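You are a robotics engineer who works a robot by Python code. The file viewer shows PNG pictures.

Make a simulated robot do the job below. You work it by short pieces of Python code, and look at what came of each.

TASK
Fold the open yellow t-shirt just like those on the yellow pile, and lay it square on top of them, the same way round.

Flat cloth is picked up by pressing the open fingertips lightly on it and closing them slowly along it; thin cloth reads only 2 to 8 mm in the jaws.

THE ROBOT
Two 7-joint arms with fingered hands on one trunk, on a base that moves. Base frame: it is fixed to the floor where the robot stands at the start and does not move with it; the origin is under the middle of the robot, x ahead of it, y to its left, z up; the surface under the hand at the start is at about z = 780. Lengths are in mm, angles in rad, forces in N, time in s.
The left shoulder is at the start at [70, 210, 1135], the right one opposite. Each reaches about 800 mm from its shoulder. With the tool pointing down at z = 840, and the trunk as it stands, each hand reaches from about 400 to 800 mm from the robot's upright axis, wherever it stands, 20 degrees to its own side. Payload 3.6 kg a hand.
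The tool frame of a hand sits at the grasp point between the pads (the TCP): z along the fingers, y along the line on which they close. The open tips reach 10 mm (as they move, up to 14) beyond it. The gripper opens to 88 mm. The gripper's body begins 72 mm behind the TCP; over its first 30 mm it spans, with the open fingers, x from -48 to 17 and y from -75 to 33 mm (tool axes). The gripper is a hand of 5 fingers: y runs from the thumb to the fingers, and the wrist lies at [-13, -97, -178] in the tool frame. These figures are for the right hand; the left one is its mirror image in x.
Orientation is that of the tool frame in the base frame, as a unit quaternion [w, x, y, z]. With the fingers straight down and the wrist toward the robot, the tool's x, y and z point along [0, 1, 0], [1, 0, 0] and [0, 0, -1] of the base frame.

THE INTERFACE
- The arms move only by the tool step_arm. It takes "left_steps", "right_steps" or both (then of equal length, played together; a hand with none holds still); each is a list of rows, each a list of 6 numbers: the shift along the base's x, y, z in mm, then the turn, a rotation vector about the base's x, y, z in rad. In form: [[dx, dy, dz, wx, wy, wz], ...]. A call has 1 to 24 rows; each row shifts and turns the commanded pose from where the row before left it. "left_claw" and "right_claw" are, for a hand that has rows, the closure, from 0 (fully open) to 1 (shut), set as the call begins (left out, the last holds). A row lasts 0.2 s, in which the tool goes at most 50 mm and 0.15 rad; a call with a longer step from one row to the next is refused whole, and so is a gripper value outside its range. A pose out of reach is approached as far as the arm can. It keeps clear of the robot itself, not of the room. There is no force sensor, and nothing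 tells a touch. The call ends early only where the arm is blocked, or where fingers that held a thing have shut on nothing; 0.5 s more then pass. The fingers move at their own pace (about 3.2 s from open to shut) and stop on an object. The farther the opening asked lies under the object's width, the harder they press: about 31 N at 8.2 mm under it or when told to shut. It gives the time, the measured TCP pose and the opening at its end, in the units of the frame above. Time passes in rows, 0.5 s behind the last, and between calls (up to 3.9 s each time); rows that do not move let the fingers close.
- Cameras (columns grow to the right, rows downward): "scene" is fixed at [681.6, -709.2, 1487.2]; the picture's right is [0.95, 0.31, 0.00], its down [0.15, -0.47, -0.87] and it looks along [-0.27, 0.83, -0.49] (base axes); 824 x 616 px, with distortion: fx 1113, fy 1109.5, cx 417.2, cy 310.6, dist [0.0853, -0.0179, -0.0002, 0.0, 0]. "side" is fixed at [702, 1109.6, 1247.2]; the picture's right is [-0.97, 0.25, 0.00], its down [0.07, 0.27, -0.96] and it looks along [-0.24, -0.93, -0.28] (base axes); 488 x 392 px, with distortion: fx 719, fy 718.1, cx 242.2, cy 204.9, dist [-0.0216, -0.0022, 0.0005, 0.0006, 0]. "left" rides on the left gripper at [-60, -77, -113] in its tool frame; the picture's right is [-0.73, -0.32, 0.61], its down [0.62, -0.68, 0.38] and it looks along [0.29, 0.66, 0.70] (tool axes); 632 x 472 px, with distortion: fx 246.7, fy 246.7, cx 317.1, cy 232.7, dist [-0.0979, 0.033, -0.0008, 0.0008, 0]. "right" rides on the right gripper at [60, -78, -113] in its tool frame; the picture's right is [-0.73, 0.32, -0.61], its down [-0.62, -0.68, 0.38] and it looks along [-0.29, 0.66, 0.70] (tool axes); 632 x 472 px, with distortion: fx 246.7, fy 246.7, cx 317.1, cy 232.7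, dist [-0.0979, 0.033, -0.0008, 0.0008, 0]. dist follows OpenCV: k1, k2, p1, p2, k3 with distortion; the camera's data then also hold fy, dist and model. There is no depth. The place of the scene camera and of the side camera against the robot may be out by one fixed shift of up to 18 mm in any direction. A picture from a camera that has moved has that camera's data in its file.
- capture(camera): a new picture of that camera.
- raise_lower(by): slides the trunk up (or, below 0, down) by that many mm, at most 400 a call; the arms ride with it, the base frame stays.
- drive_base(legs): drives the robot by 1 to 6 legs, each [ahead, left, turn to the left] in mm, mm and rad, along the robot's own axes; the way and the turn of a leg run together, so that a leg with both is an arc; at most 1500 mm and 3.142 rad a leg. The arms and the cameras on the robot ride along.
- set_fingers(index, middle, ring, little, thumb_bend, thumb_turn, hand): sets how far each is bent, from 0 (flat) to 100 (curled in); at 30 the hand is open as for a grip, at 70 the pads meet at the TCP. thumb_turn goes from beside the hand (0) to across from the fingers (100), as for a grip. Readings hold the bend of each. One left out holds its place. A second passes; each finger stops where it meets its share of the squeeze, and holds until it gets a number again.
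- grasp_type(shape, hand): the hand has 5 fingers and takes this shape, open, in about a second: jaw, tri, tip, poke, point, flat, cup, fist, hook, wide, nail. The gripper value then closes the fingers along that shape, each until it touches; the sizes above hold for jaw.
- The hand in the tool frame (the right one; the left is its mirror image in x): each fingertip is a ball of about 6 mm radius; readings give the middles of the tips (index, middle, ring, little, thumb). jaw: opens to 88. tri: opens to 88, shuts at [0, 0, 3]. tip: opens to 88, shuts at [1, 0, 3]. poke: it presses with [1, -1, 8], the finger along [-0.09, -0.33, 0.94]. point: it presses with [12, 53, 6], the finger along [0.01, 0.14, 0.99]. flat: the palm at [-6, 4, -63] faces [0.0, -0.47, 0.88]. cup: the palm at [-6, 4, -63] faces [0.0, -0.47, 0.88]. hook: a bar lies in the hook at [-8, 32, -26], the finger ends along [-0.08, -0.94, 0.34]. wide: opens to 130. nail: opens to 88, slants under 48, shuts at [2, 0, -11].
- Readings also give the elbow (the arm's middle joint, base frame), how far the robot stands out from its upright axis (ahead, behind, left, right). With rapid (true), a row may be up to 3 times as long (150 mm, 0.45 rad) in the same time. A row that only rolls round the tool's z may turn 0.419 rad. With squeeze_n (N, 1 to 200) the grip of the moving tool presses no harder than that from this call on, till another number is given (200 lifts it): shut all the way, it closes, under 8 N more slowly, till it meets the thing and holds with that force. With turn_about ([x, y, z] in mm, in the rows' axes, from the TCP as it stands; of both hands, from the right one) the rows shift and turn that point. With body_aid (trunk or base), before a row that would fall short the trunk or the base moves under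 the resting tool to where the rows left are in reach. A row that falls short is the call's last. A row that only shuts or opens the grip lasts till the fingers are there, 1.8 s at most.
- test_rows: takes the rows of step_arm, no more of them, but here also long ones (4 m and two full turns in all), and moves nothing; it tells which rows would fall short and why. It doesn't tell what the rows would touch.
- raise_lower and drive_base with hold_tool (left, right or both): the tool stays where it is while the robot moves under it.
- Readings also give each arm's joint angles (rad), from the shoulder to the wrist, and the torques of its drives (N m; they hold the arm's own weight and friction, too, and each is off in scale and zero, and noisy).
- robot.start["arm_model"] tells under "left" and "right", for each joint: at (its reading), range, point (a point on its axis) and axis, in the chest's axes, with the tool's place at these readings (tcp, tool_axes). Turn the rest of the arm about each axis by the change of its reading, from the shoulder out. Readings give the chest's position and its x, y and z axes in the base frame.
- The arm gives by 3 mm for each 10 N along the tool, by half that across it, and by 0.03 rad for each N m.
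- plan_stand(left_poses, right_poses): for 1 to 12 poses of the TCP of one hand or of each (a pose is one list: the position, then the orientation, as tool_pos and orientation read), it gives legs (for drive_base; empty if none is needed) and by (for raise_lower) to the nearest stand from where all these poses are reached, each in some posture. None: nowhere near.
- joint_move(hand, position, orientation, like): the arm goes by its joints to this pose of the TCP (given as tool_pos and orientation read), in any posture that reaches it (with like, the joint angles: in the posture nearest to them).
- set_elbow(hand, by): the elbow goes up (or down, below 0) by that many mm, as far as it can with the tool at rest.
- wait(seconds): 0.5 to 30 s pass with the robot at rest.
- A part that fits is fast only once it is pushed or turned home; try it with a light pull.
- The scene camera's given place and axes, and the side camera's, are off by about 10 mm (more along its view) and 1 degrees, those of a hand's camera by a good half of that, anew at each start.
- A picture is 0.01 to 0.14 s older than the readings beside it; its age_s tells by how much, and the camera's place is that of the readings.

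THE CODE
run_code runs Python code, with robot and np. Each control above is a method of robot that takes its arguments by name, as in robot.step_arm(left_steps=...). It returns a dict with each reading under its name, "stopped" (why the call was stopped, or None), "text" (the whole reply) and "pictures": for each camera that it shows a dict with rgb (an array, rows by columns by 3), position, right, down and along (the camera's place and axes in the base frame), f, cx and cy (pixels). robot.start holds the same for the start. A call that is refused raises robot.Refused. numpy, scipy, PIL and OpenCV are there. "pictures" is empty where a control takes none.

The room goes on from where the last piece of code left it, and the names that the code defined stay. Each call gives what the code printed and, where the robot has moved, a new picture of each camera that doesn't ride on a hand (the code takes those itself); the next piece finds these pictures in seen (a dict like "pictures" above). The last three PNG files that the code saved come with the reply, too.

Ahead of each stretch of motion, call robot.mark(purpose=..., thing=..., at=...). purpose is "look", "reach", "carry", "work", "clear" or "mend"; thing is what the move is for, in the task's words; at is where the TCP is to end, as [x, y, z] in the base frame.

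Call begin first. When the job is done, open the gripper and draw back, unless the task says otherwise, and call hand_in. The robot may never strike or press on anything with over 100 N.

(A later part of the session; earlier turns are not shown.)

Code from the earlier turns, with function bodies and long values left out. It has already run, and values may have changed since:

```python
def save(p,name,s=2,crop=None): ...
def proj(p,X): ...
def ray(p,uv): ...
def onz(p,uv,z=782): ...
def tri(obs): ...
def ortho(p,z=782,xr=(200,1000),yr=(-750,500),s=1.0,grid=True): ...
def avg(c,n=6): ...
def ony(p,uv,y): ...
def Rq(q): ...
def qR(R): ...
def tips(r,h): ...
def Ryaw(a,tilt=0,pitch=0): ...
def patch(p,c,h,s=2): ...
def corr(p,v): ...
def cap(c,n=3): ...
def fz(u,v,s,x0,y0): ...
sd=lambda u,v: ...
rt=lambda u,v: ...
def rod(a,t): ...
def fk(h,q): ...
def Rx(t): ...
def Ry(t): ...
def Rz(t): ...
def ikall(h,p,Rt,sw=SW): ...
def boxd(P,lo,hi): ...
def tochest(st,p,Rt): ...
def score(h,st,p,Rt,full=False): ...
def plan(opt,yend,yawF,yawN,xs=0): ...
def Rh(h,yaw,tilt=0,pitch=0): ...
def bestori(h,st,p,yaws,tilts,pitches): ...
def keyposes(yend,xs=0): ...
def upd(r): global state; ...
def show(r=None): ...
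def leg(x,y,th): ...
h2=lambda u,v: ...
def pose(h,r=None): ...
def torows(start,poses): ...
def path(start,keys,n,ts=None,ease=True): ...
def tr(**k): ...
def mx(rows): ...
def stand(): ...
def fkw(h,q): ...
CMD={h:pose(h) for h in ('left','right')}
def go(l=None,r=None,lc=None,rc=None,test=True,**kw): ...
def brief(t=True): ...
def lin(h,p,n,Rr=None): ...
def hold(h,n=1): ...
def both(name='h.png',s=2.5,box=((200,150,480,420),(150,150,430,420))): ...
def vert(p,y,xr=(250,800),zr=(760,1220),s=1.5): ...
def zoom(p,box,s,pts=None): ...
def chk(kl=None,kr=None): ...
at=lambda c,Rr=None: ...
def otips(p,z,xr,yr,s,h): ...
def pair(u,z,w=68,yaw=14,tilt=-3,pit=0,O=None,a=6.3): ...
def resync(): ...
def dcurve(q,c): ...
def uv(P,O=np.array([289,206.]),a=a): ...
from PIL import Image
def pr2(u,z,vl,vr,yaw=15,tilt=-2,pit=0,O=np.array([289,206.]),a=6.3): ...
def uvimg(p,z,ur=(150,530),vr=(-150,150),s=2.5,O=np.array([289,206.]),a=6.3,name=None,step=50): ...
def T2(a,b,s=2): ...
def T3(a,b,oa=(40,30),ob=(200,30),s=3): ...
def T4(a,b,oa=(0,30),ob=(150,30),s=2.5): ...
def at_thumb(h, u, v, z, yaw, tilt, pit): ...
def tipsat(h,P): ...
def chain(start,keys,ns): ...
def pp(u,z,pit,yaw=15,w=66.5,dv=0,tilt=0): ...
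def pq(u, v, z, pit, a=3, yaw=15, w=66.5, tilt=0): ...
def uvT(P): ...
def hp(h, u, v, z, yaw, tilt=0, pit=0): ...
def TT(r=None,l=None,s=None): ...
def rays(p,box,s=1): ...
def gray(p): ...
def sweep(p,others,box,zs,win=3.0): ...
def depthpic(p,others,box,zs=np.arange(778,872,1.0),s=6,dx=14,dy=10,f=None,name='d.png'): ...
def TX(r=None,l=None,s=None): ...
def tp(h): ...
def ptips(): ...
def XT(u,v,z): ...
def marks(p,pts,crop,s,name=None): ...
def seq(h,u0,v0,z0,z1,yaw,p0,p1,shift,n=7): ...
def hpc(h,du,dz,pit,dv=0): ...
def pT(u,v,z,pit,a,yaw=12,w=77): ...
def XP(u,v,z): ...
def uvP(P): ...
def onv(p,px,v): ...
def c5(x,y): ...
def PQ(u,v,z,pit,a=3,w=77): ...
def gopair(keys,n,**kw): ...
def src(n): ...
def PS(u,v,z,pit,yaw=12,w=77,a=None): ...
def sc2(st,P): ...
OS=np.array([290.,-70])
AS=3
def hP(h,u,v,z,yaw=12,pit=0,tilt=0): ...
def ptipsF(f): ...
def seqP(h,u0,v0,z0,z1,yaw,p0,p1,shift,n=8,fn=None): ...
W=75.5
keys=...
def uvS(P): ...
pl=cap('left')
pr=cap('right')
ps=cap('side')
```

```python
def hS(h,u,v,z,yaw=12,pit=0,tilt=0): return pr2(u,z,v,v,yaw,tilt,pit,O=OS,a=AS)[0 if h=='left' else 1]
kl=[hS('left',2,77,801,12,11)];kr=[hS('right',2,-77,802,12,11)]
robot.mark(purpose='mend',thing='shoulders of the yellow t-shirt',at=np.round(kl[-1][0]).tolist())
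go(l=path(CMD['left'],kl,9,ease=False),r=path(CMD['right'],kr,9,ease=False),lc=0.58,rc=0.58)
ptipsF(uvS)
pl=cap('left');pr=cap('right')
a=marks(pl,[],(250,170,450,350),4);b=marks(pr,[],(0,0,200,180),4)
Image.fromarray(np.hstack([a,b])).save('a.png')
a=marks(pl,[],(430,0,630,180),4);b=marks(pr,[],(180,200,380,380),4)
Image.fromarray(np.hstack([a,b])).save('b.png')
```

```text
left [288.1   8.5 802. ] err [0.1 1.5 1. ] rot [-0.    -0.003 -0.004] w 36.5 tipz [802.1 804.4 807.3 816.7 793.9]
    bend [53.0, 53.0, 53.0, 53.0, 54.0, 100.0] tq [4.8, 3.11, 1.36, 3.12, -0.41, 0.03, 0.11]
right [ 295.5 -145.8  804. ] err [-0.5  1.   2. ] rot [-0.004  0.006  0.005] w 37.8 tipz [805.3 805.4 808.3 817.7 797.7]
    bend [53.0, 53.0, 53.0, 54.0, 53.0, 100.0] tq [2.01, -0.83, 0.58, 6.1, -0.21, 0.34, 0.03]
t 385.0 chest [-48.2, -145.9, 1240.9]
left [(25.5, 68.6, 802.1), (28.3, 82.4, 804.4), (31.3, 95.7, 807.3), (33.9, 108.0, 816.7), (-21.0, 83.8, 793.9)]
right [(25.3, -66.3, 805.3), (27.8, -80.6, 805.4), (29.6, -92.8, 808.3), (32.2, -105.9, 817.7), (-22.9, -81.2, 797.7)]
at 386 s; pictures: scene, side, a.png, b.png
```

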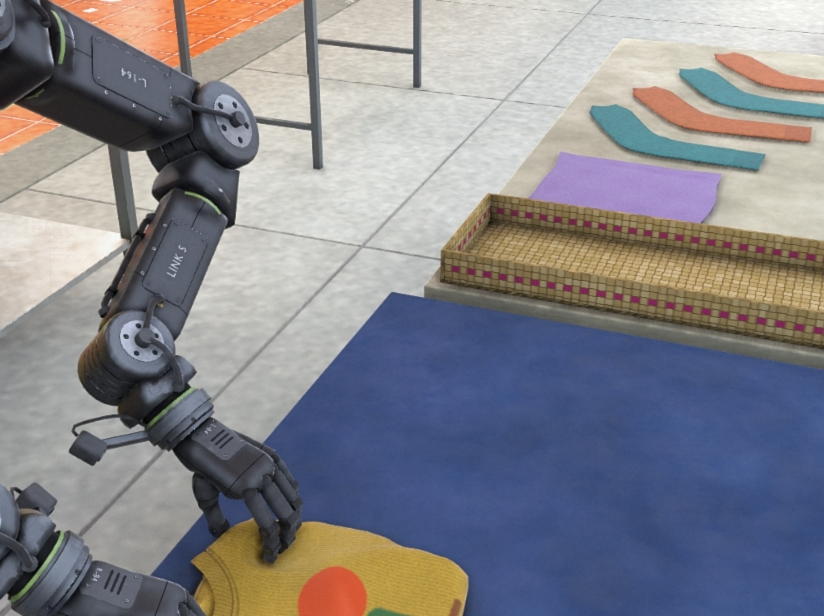

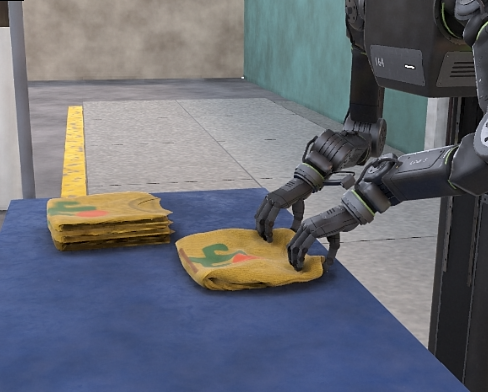

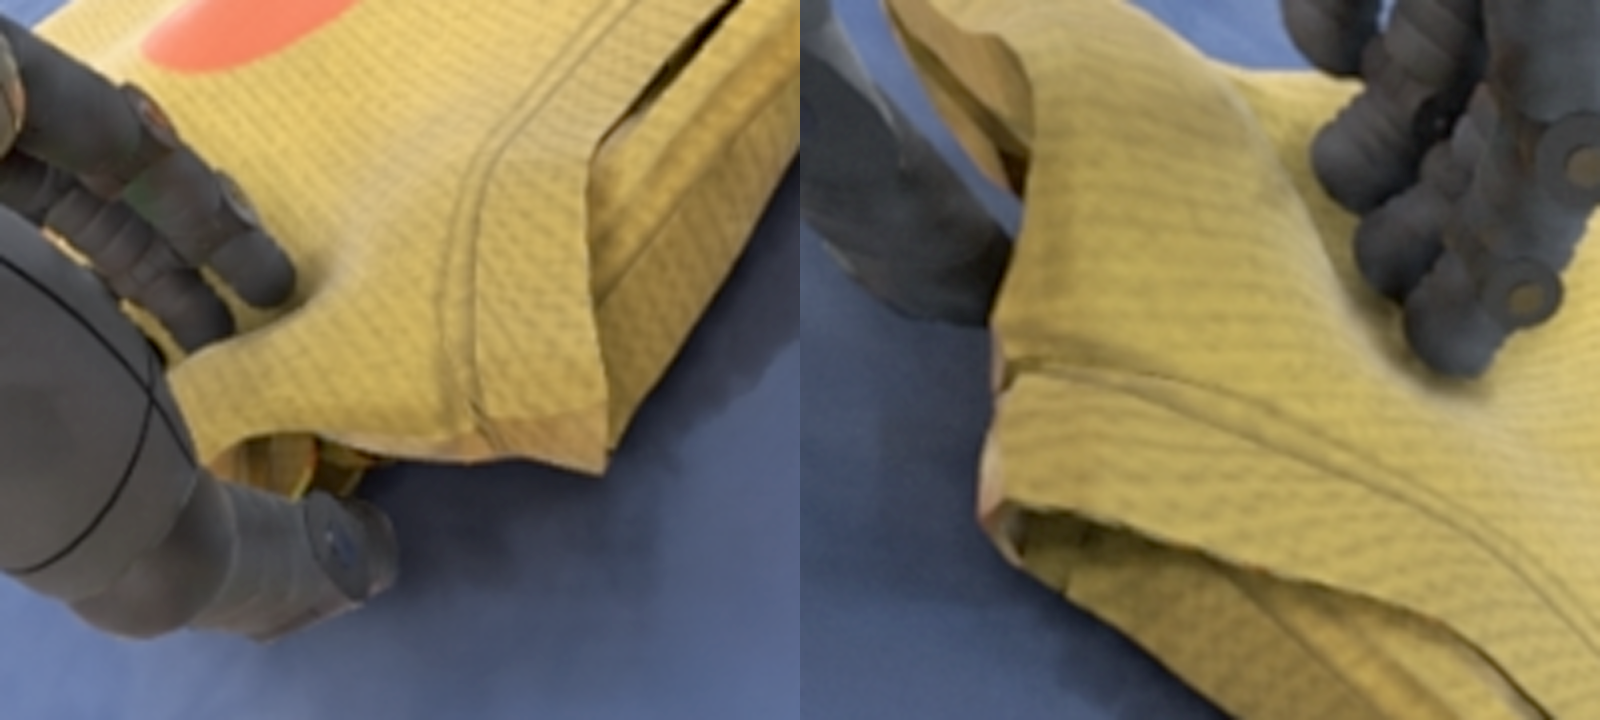

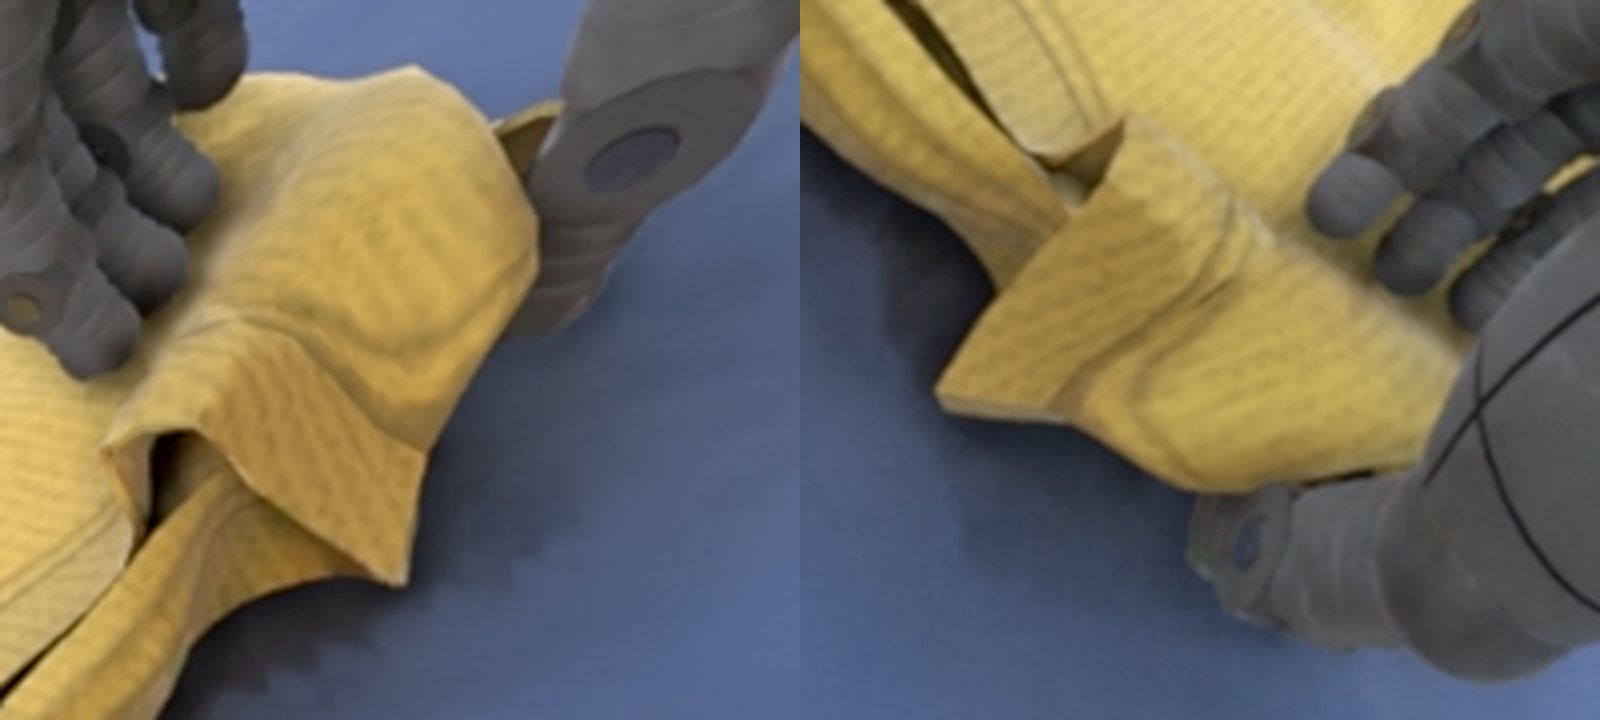

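```python
kl=[hS('left',0,78,809,12,9),hS('left',-1,78,810,12,8)];kr=[hS('right',-2,-79,807,12,9),hS('right',-3,-79,808,12,8)]
robot.mark(purpose='mend',thing='shoulders of the yellow t-shirt',at=np.round(kl[-1][0]).tolist())
go(l=chain(CMD['left'],kl,[2,6]),r=chain(CMD['right'],kr,[2,6]),lc=1,rc=1)
ptipsF(uvS)
kl=[hS('left',2,78,830,12,8),hS('left',14,78,868,12,8)];kr=[hS('right',1,-79,830,12,8),hS('right',13,-79,868,12,8)]
go(l=path(CMD['left'],kl,6),r=path(CMD['right'],kr,6))
pl=cap('left');pr=cap('right');ps=cap('side')
save(pl,'a.png',2);save(pr,'b.png',2);save(ps,'c.png',5,(130,150,370,320))
```

```text
left [285.3   9.5 810.7] err [0.4 1.7 0.7] rot [-0.002 -0.001 -0.005] w 0.0 tipz [807.2 807.3 810.8 819.6 807. ]
    bend [69.0, 71.0, 72.0, 72.0, 70.0, 100.0] tq [5.5, 2.91, 1.38, 2.98, -0.35, 0.07, 0.07]
right [ 290.6 -148.5  809.7] err [-0.5  0.5  1.7] rot [-0.004 -0.001  0.005] w 0.0 tipz [807.1 805.1 808.3 820.5 805.5]
    bend [68.0, 69.0, 72.0, 72.0, 70.0, 100.0] tq [2.64, -0.98, 0.31, 5.62, -0.28, 0.37, -0.02]
t 388.0 chest [-48.1, -145.9, 1240.9]
left [(1.3, 73.7, 807.2), (3.6, 87.5, 807.3), (2.9, 102.2, 810.8), (6.0, 115.2, 819.6), (-7.7, 81.0, 807.0)]
right [(-0.0, -71.8, 807.1), (3.4, -85.3, 805.1), (0.5, -101.8, 808.3), (4.2, -113.0, 820.5), (-11.9, -79.9, 805.5)]
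left [300.   10.2 869. ] err [0.1 1.6 1. ] rot [-0.002 -0.001 -0.005] w 0.0 tipz [865.5 865.6 869.1 877.9 865.3]
    bend [69.0, 71.0, 72.0, 72.0, 71.0, 100.0] tq [5.86, 3.22, 1.73, 2.77, -0.32, 0.23, 0.07]
right [ 306.1 -147.2  869.6] err [-1.   1.   1.6] rot [-0.004 -0.001  0.005] w 0.0 tipz [867.  865.2 868.7 880.4 865.7]
    bend [68.0, 69.0, 72.0, 72.0, 71.0, 100.0] tq [4.15, -2.42, 0.14, 6.12, -0.29, 0.39, -0.01]
t 389.8 chest [-47.8, -145.8, 1240.3]
at 390 s; pictures: scene, side, a.png, b.png, c.png
```

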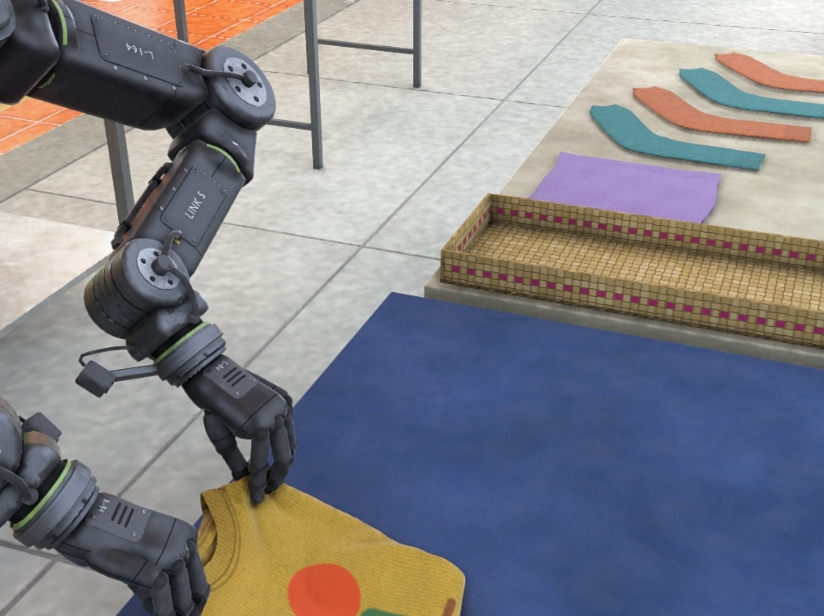

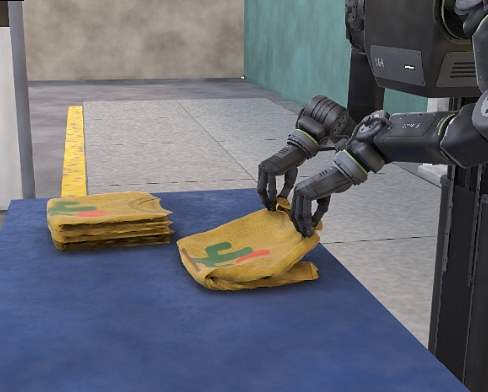

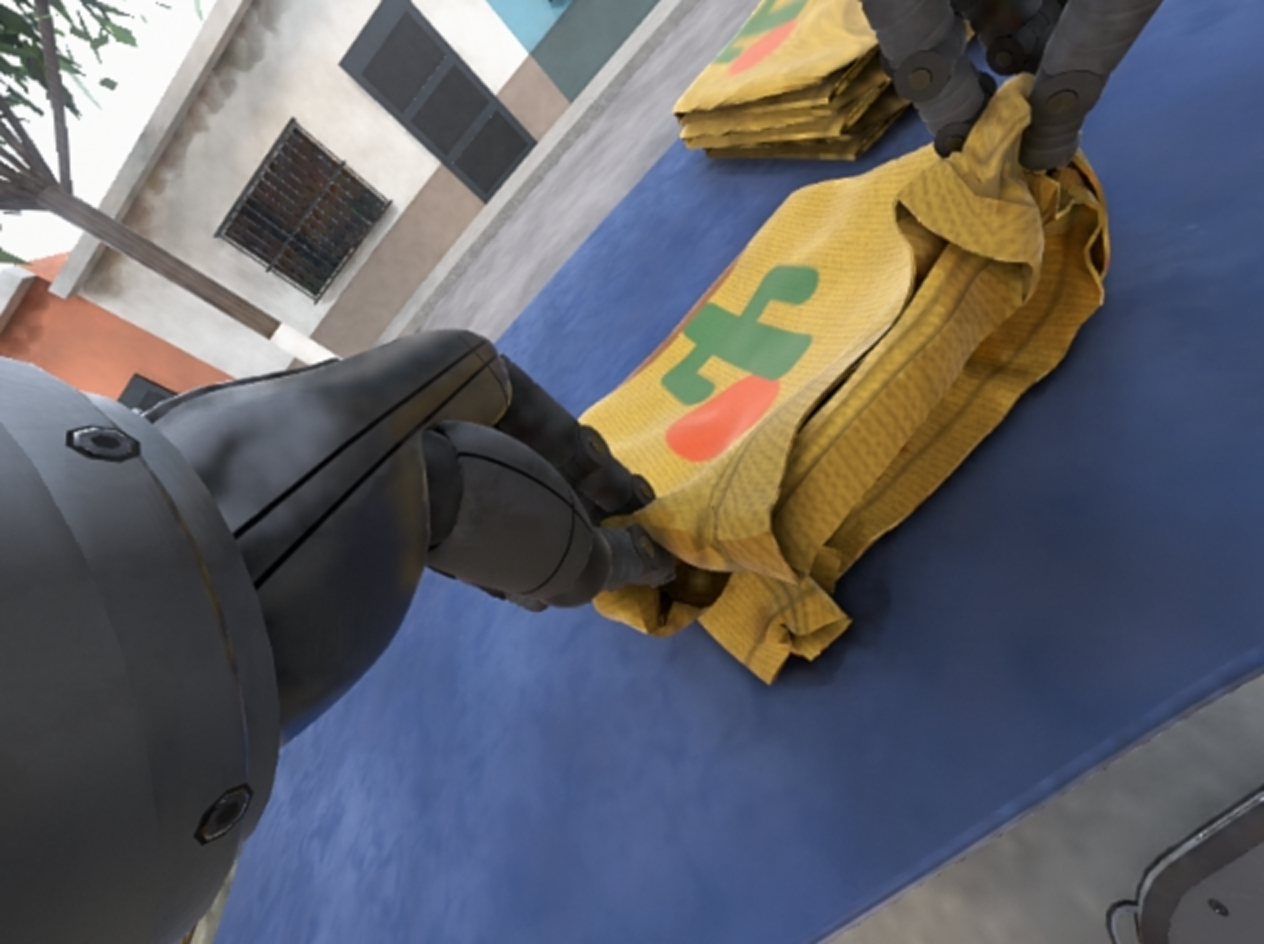

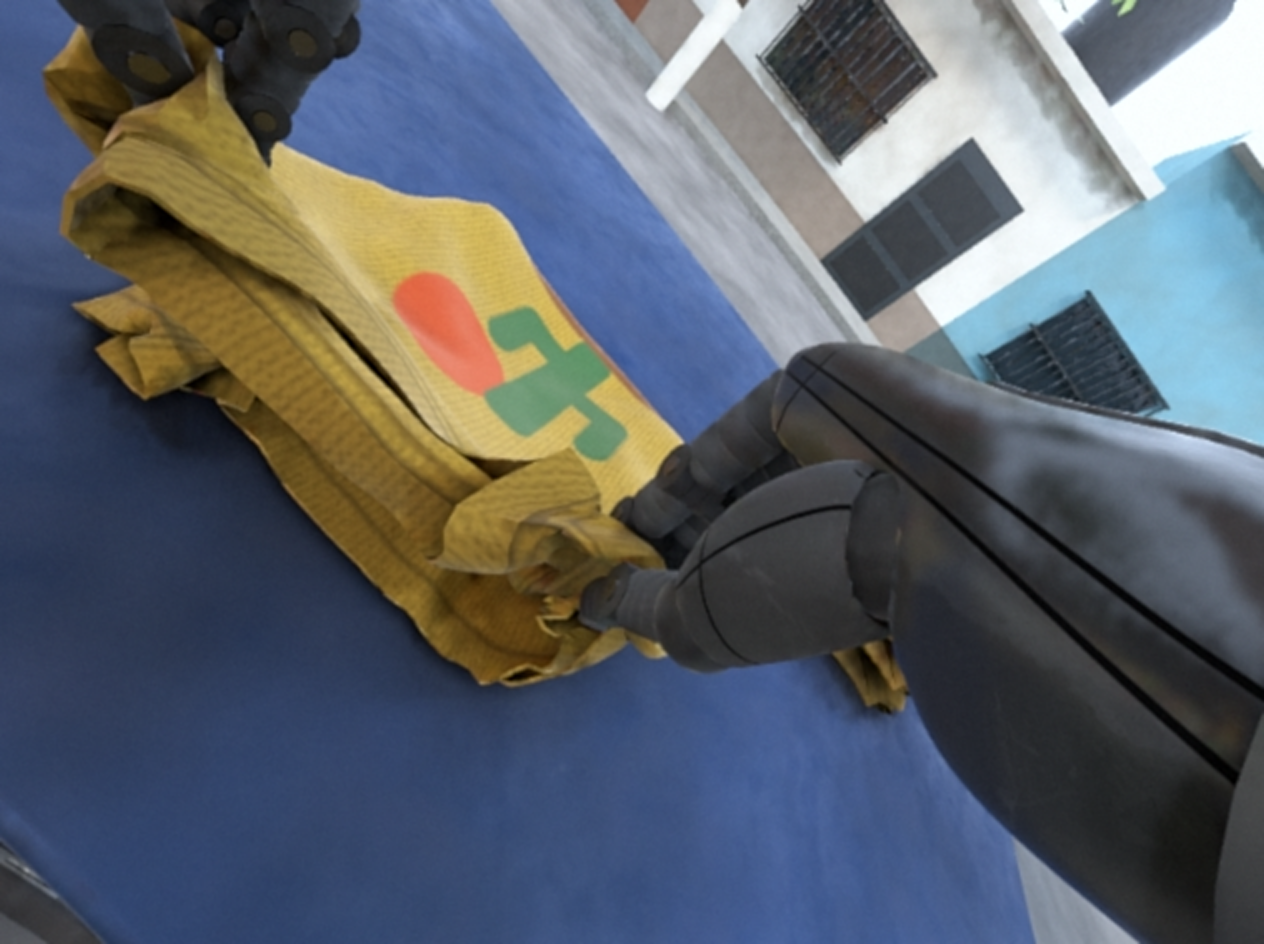

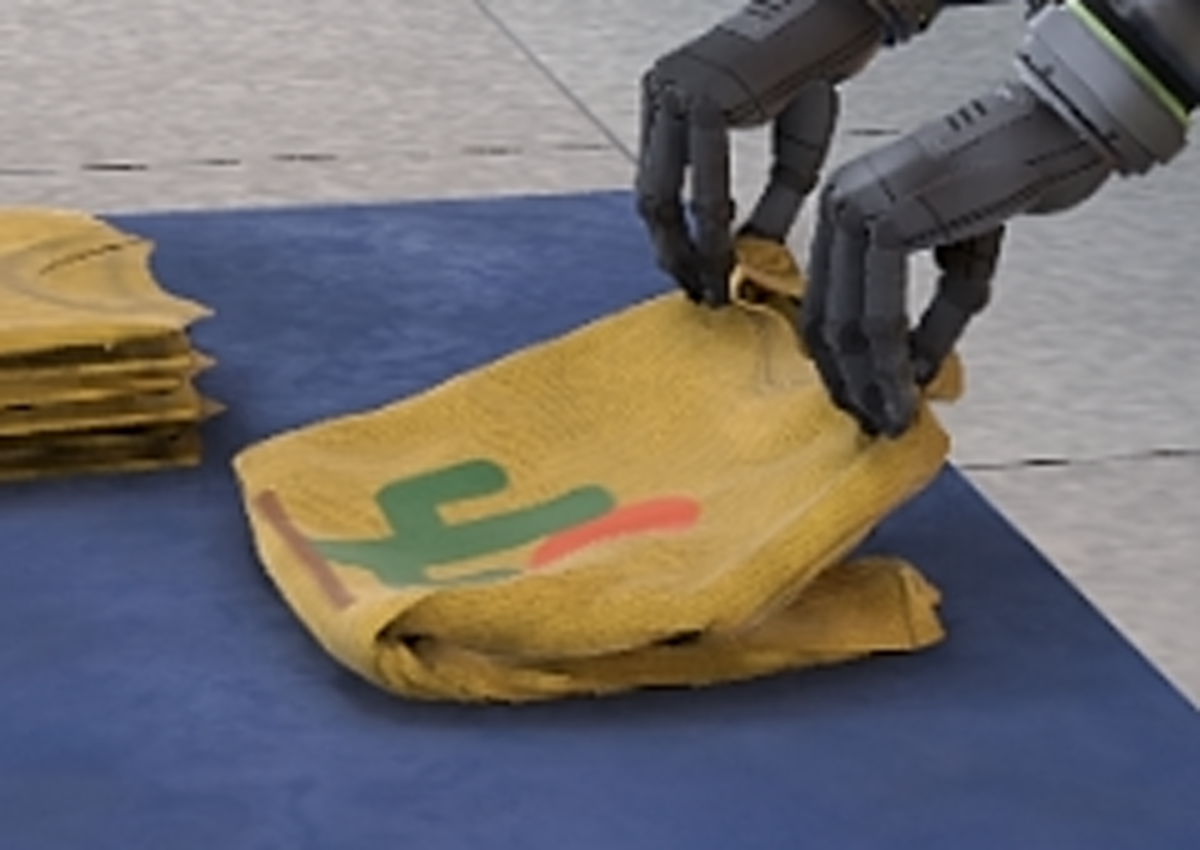

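```python
pl=cap('left',5);pr=cap('right',5)
a=marks(pl,[],(460,20,590,190),6);b=marks(pr,[],(210,230,350,370),6)
b=np.vstack([b,np.zeros((a.shape[0]-b.shape[0],b.shape[1],3),np.uint8)])
Image.fromarray(np.hstack([a,b])).save('a.png')
Z,Q,P=depthpic(pl,[pr],(460,30,580,190),zs=np.arange(778,900,1.0),s=7,dx=11,dy=8,f=uvS,name='b.png')
```

```text
at 390 s; pictures: a.png, b.png
```

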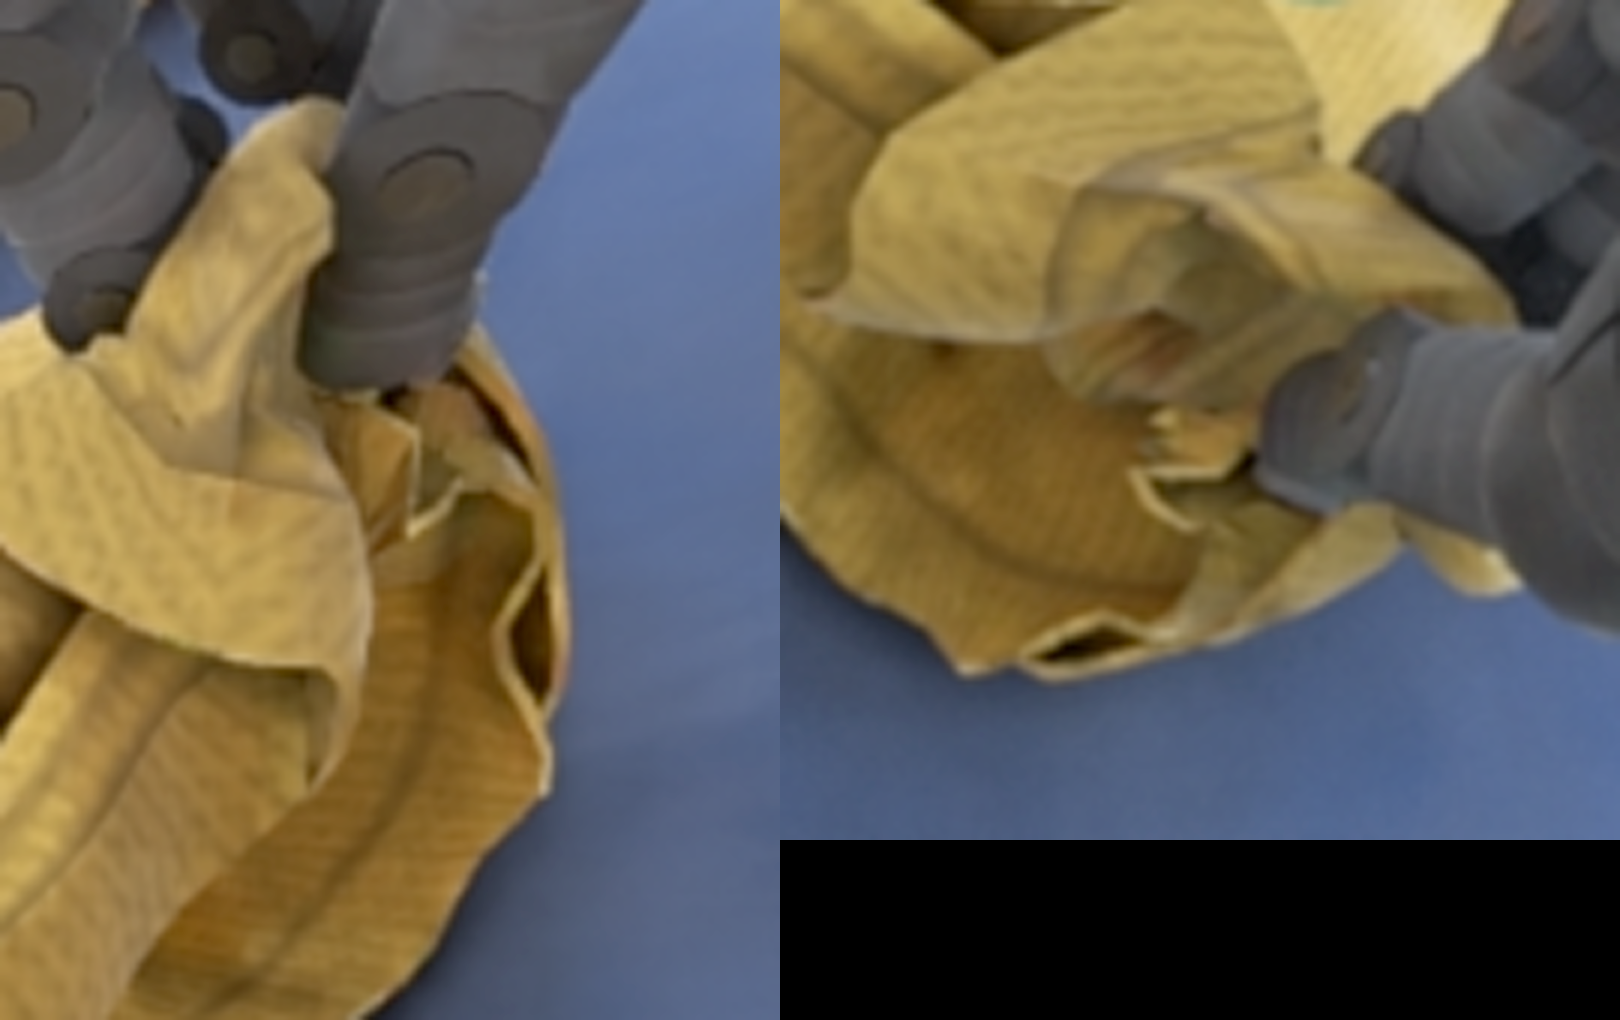

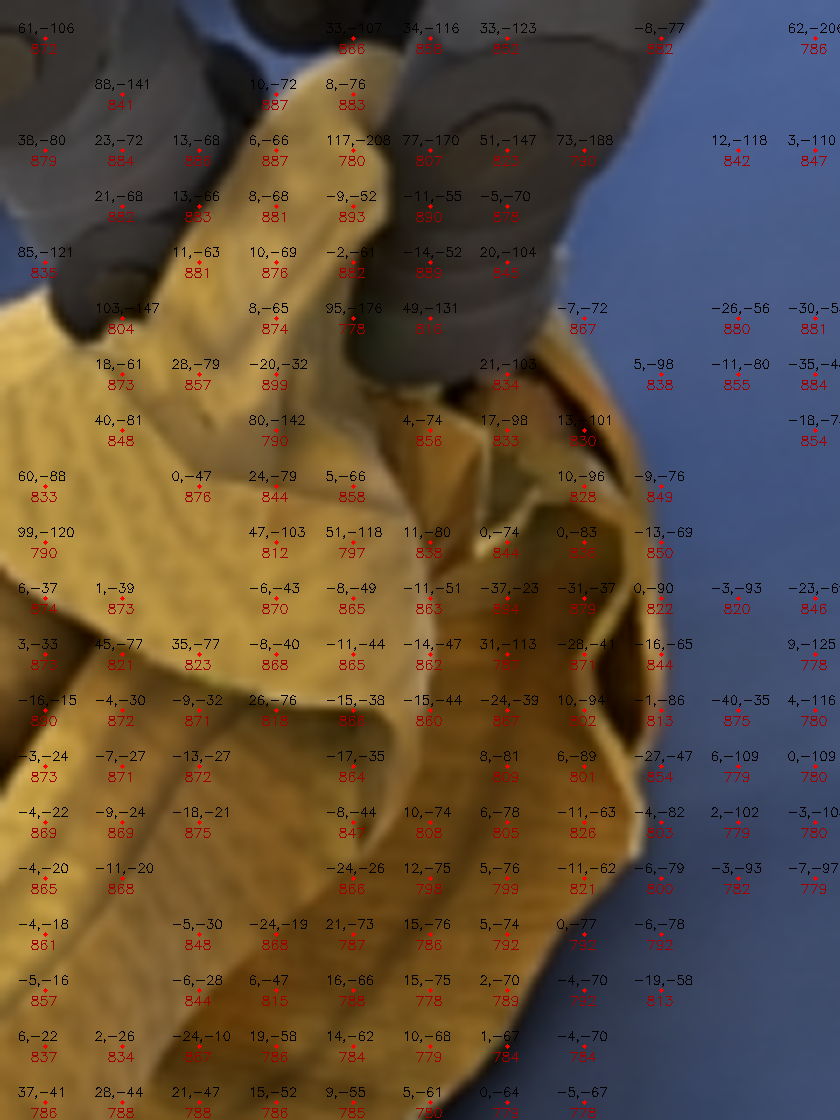

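```python
kl=[hS('left',8,78,846,12,8),hS('left',2,78,820,12,8)];kr=[hS('right',6,-72,848,12,6),hS('right',-2,-73,838,12,2)]
robot.mark(purpose='mend',thing='right shoulder of the yellow t-shirt',at=np.round(kr[-1][0]).tolist())
go(l=chain(CMD['left'],kl,[3,5]),r=chain(CMD['right'],kr,[3,5]),rc=0.7)
ptipsF(uvS)
pl=cap('left',5);pr=cap('right',5)
a=marks(pl,[],(430,20,630,220),4);b=marks(pr,[],(180,200,380,400),4)
Image.fromarray(np.hstack([a,b])).save('a.png')
Z,Q,P=depthpic(pl,[pr],(430,20,610,170),zs=np.arange(778,860,1.0),s=7,dx=11,dy=8,f=uvS,name='b.png')
```

```text
left [287.4   9.6 821.4] err [-0.5  1.6  1.4] rot [-0.002 -0.004 -0.005] w 0.0 tipz [817.9 818.  821.5 830.3 817.7]
    bend [69.0, 71.0, 72.0, 72.0, 71.0, 100.0] tq [4.85, 2.9, 1.43, 3.08, -0.35, 0.11, 0.08]
right [ 290.8 -142.3  840. ] err [-1.   0.7  2. ] rot [-0.004  0.004  0.005] w 26.5 tipz [836.2 838.1 839.7 851.1 837.1]
    bend [57.0, 58.0, 58.0, 58.0, 57.0, 100.0] tq [3.77, -2.56, 0.18, 5.68, -0.31, 0.45, -0.08]
t 392.0 chest [-48.1, -145.8, 1240.3]
left [(3.4, 73.7, 817.9), (5.8, 87.5, 818.0), (5.0, 102.2, 821.5), (8.1, 115.2, 830.3), (-5.6, 81.0, 817.7)]
right [(15.6, -63.4, 836.2), (17.1, -76.7, 838.1), (21.3, -91.0, 839.7), (25.0, -103.1, 851.1), (-22.2, -77.0, 837.1)]
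at 392 s; pictures: scene, side, a.png, b.png
```

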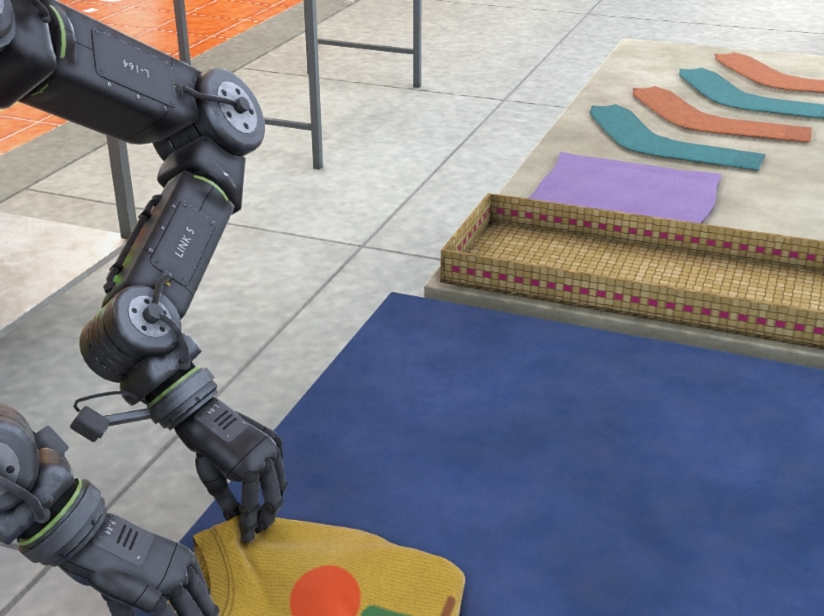

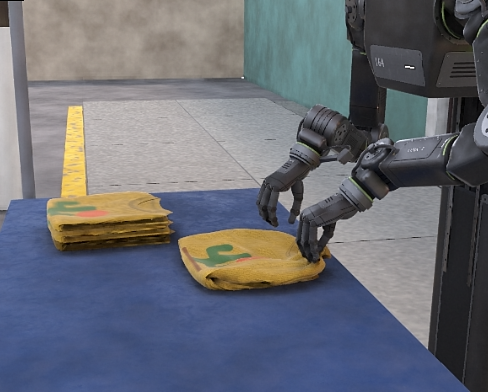

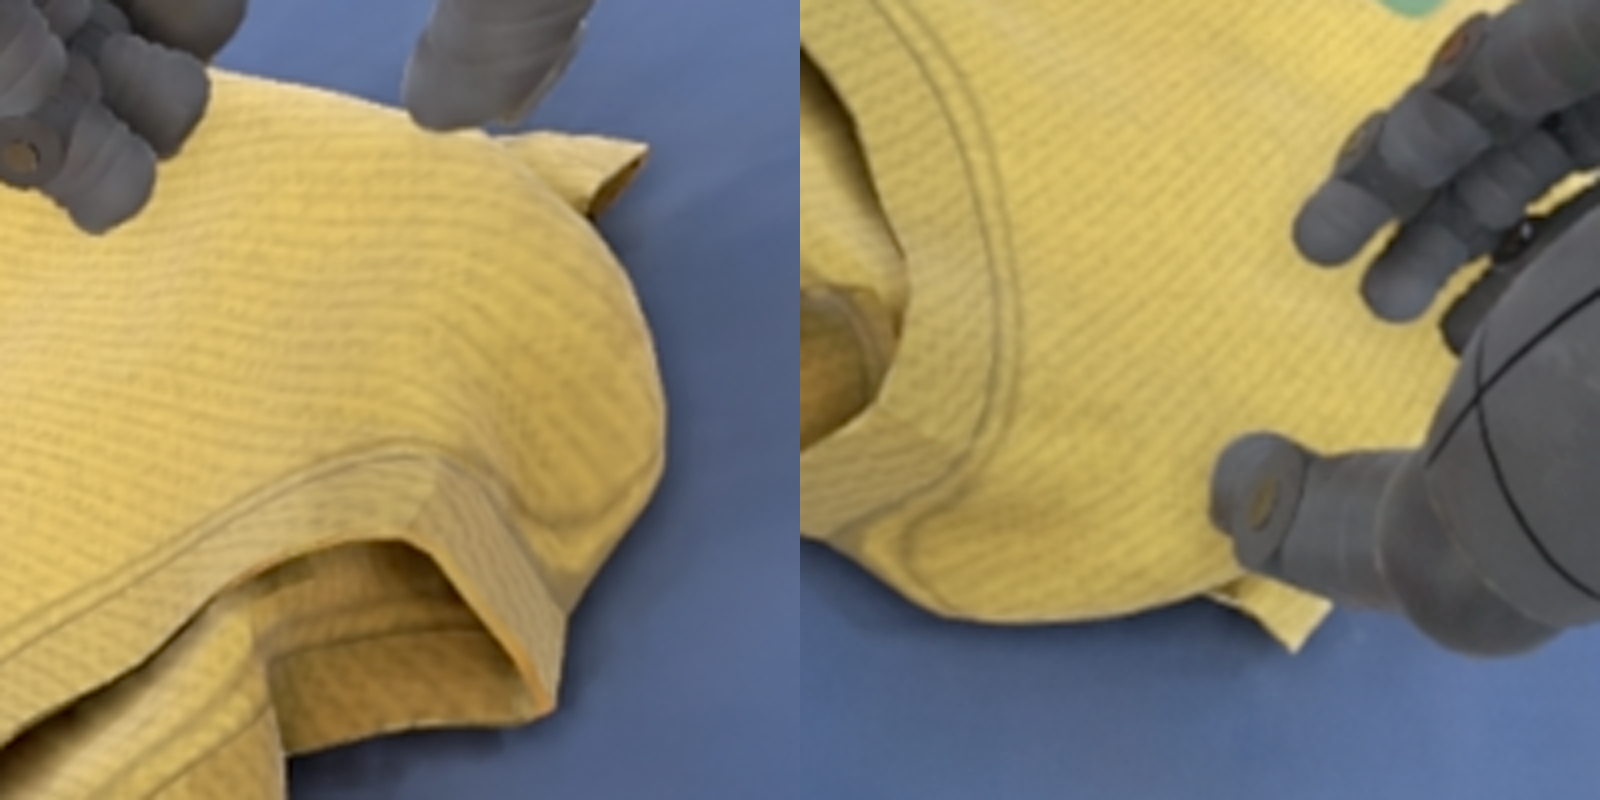

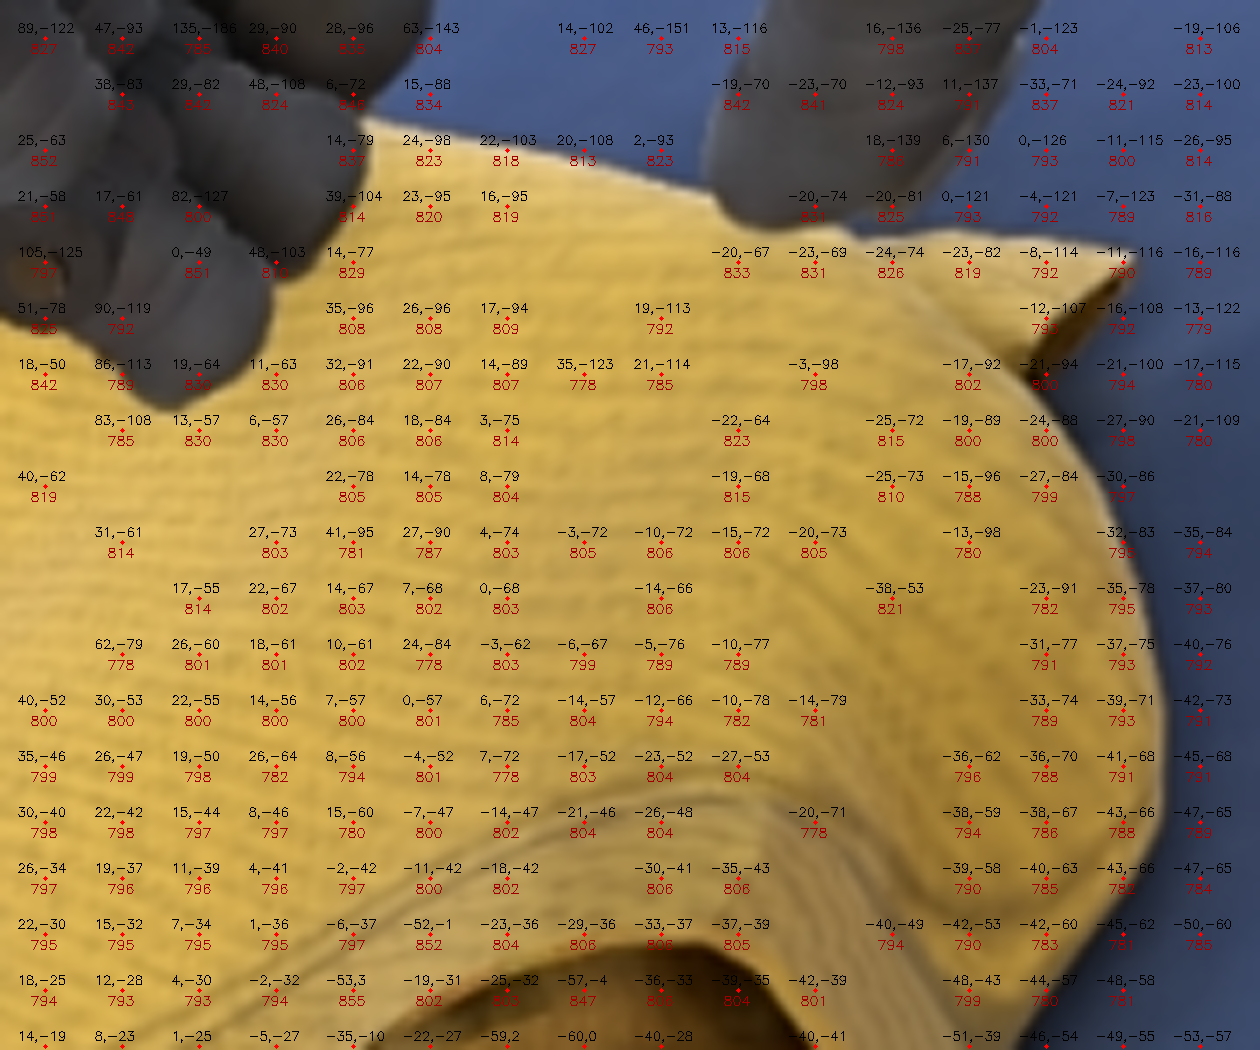

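```python
kr=[hS('right',-24,-72,822,12,5),hS('right',-29,-72,805,12,7),hS('right',-29,-72,792,12,7)]
robot.mark(purpose='mend',thing='right shoulder of the yellow t-shirt',at=np.round(kr[-1][0]).tolist())
go(r=path(CMD['right'],kr,7),rc=0.63)
ptipsF(uvS)
Rs=seqP('right',-29,-72,792,792,12,7,10,7,n=5,fn=hS)
go(r=Rs,rc=1)
ptipsF(uvS)
kl=[hS('left',4,78,835,12,8),hS('left',16,78,870,12,8)];kr=[hS('right',-16,-72,815,12,9),hS('right',6,-76,870,12,8)]
robot.mark(purpose='mend',thing='collar half of the yellow t-shirt',at=np.round(kl[-1][0]).tolist())
go(l=path(CMD['left'],kl,7),r=path(CMD['right'],kr,7))
pl=cap('left');pr=cap('right');ps=cap('side')
save(pl,'a.png',2);save(pr,'b.png',2);save(ps,'c.png',5,(130,150,370,320))
```

```text
left [287.3   9.6 821.4] err [-0.6  1.6  1.4] rot [-0.002 -0.001 -0.005] w 0.0 tipz [817.9 818.  821.5 830.3 817.7]
    bend [69.0, 71.0, 72.0, 72.0, 71.0, 100.0] tq [5.3, 3.15, 1.51, 3.22, -0.36, 0.06, 0.12]
right [ 263.8 -142.4  794.1] err [-1.   1.   2.1] rot [-0.002  0.002  0.004] w 32.8 tipz [793.3 794.1 796.2 808.3 789.5]
    bend [56.0, 56.0, 55.0, 55.0, 56.0, 100.0] tq [0.9, -1.55, -0.38, 5.22, -0.09, 0.36, 0.0]
t 394.2 chest [-48.3, -145.8, 1240.4]
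left [(3.3, 73.7, 817.9), (5.6, 87.5, 818.0), (4.9, 102.2, 821.5), (8.0, 115.2, 830.3), (-5.7, 81.0, 817.7)]
right [(-8.6, -60.4, 793.3), (-7.0, -74.6, 794.1), (-3.5, -89.0, 796.2), (-0.5, -101.6, 808.3), (-52.3, -75.5, 789.5)]
left [287.2   9.7 821.4] err [-0.7  1.7  1.4] rot [-0.002 -0.001 -0.005] w 0.0 tipz [817.9 818.  821.5 830.3 817.7]
    bend [69.0, 71.0, 72.0, 72.0, 71.0, 100.0] tq [5.28, 3.28, 1.57, 3.11, -0.38, 0.05, 0.1]
right [ 271.  -140.3  794.9] err [-0.6  1.3  2.9] rot [-0.007  0.002  0.008] w 0.0 tipz [792.  792.2 794.3 804.7 789.3]
    bend [67.0, 69.0, 71.0, 72.0, 70.0, 100.0] tq [-0.96, -0.71, -0.15, 4.14, 0.11, -0.26, 0.03]
t 396.4 chest [-48.5, -145.7, 1240.4]
left [(3.2, 73.8, 817.9), (5.5, 87.6, 818.0), (4.8, 102.3, 821.5), (7.9, 115.3, 830.3), (-5.8, 81.1, 817.7)]
right [(-17.8, -62.9, 792.0), (-14.5, -77.9, 792.2), (-15.8, -91.5, 794.3), (-16.6, -104.6, 804.7), (-31.1, -71.1, 789.3)]
left [301.6  10.3 870.9] err [-0.3  1.6  0.9] rot [-0.002 -0.001 -0.005] w 0.0 tipz [867.4 867.5 871.  879.8 867.2]
    bend [69.0, 71.0, 72.0, 72.0, 71.0, 100.0] tq [5.98, 2.71, 2.02, 3.11, -0.31, 0.0, 0.07]
right [ 299.3 -144.1  871. ] err [-0.7  1.5  1. ] rot [-0.006  0.     0.005] w 0.0 tipz [866.6 867.2 872.8 880.8 866.3]
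    bend [66.0, 68.0, 74.0, 72.0, 70.0, 100.0] tq [3.04, -2.46, -0.09, 5.44, -0.28, 0.56, 0.01]
t 398.6 chest [-48.0, -145.7, 1239.9]
at 399 s; pictures: scene, side, a.png, b.png, c.png
```

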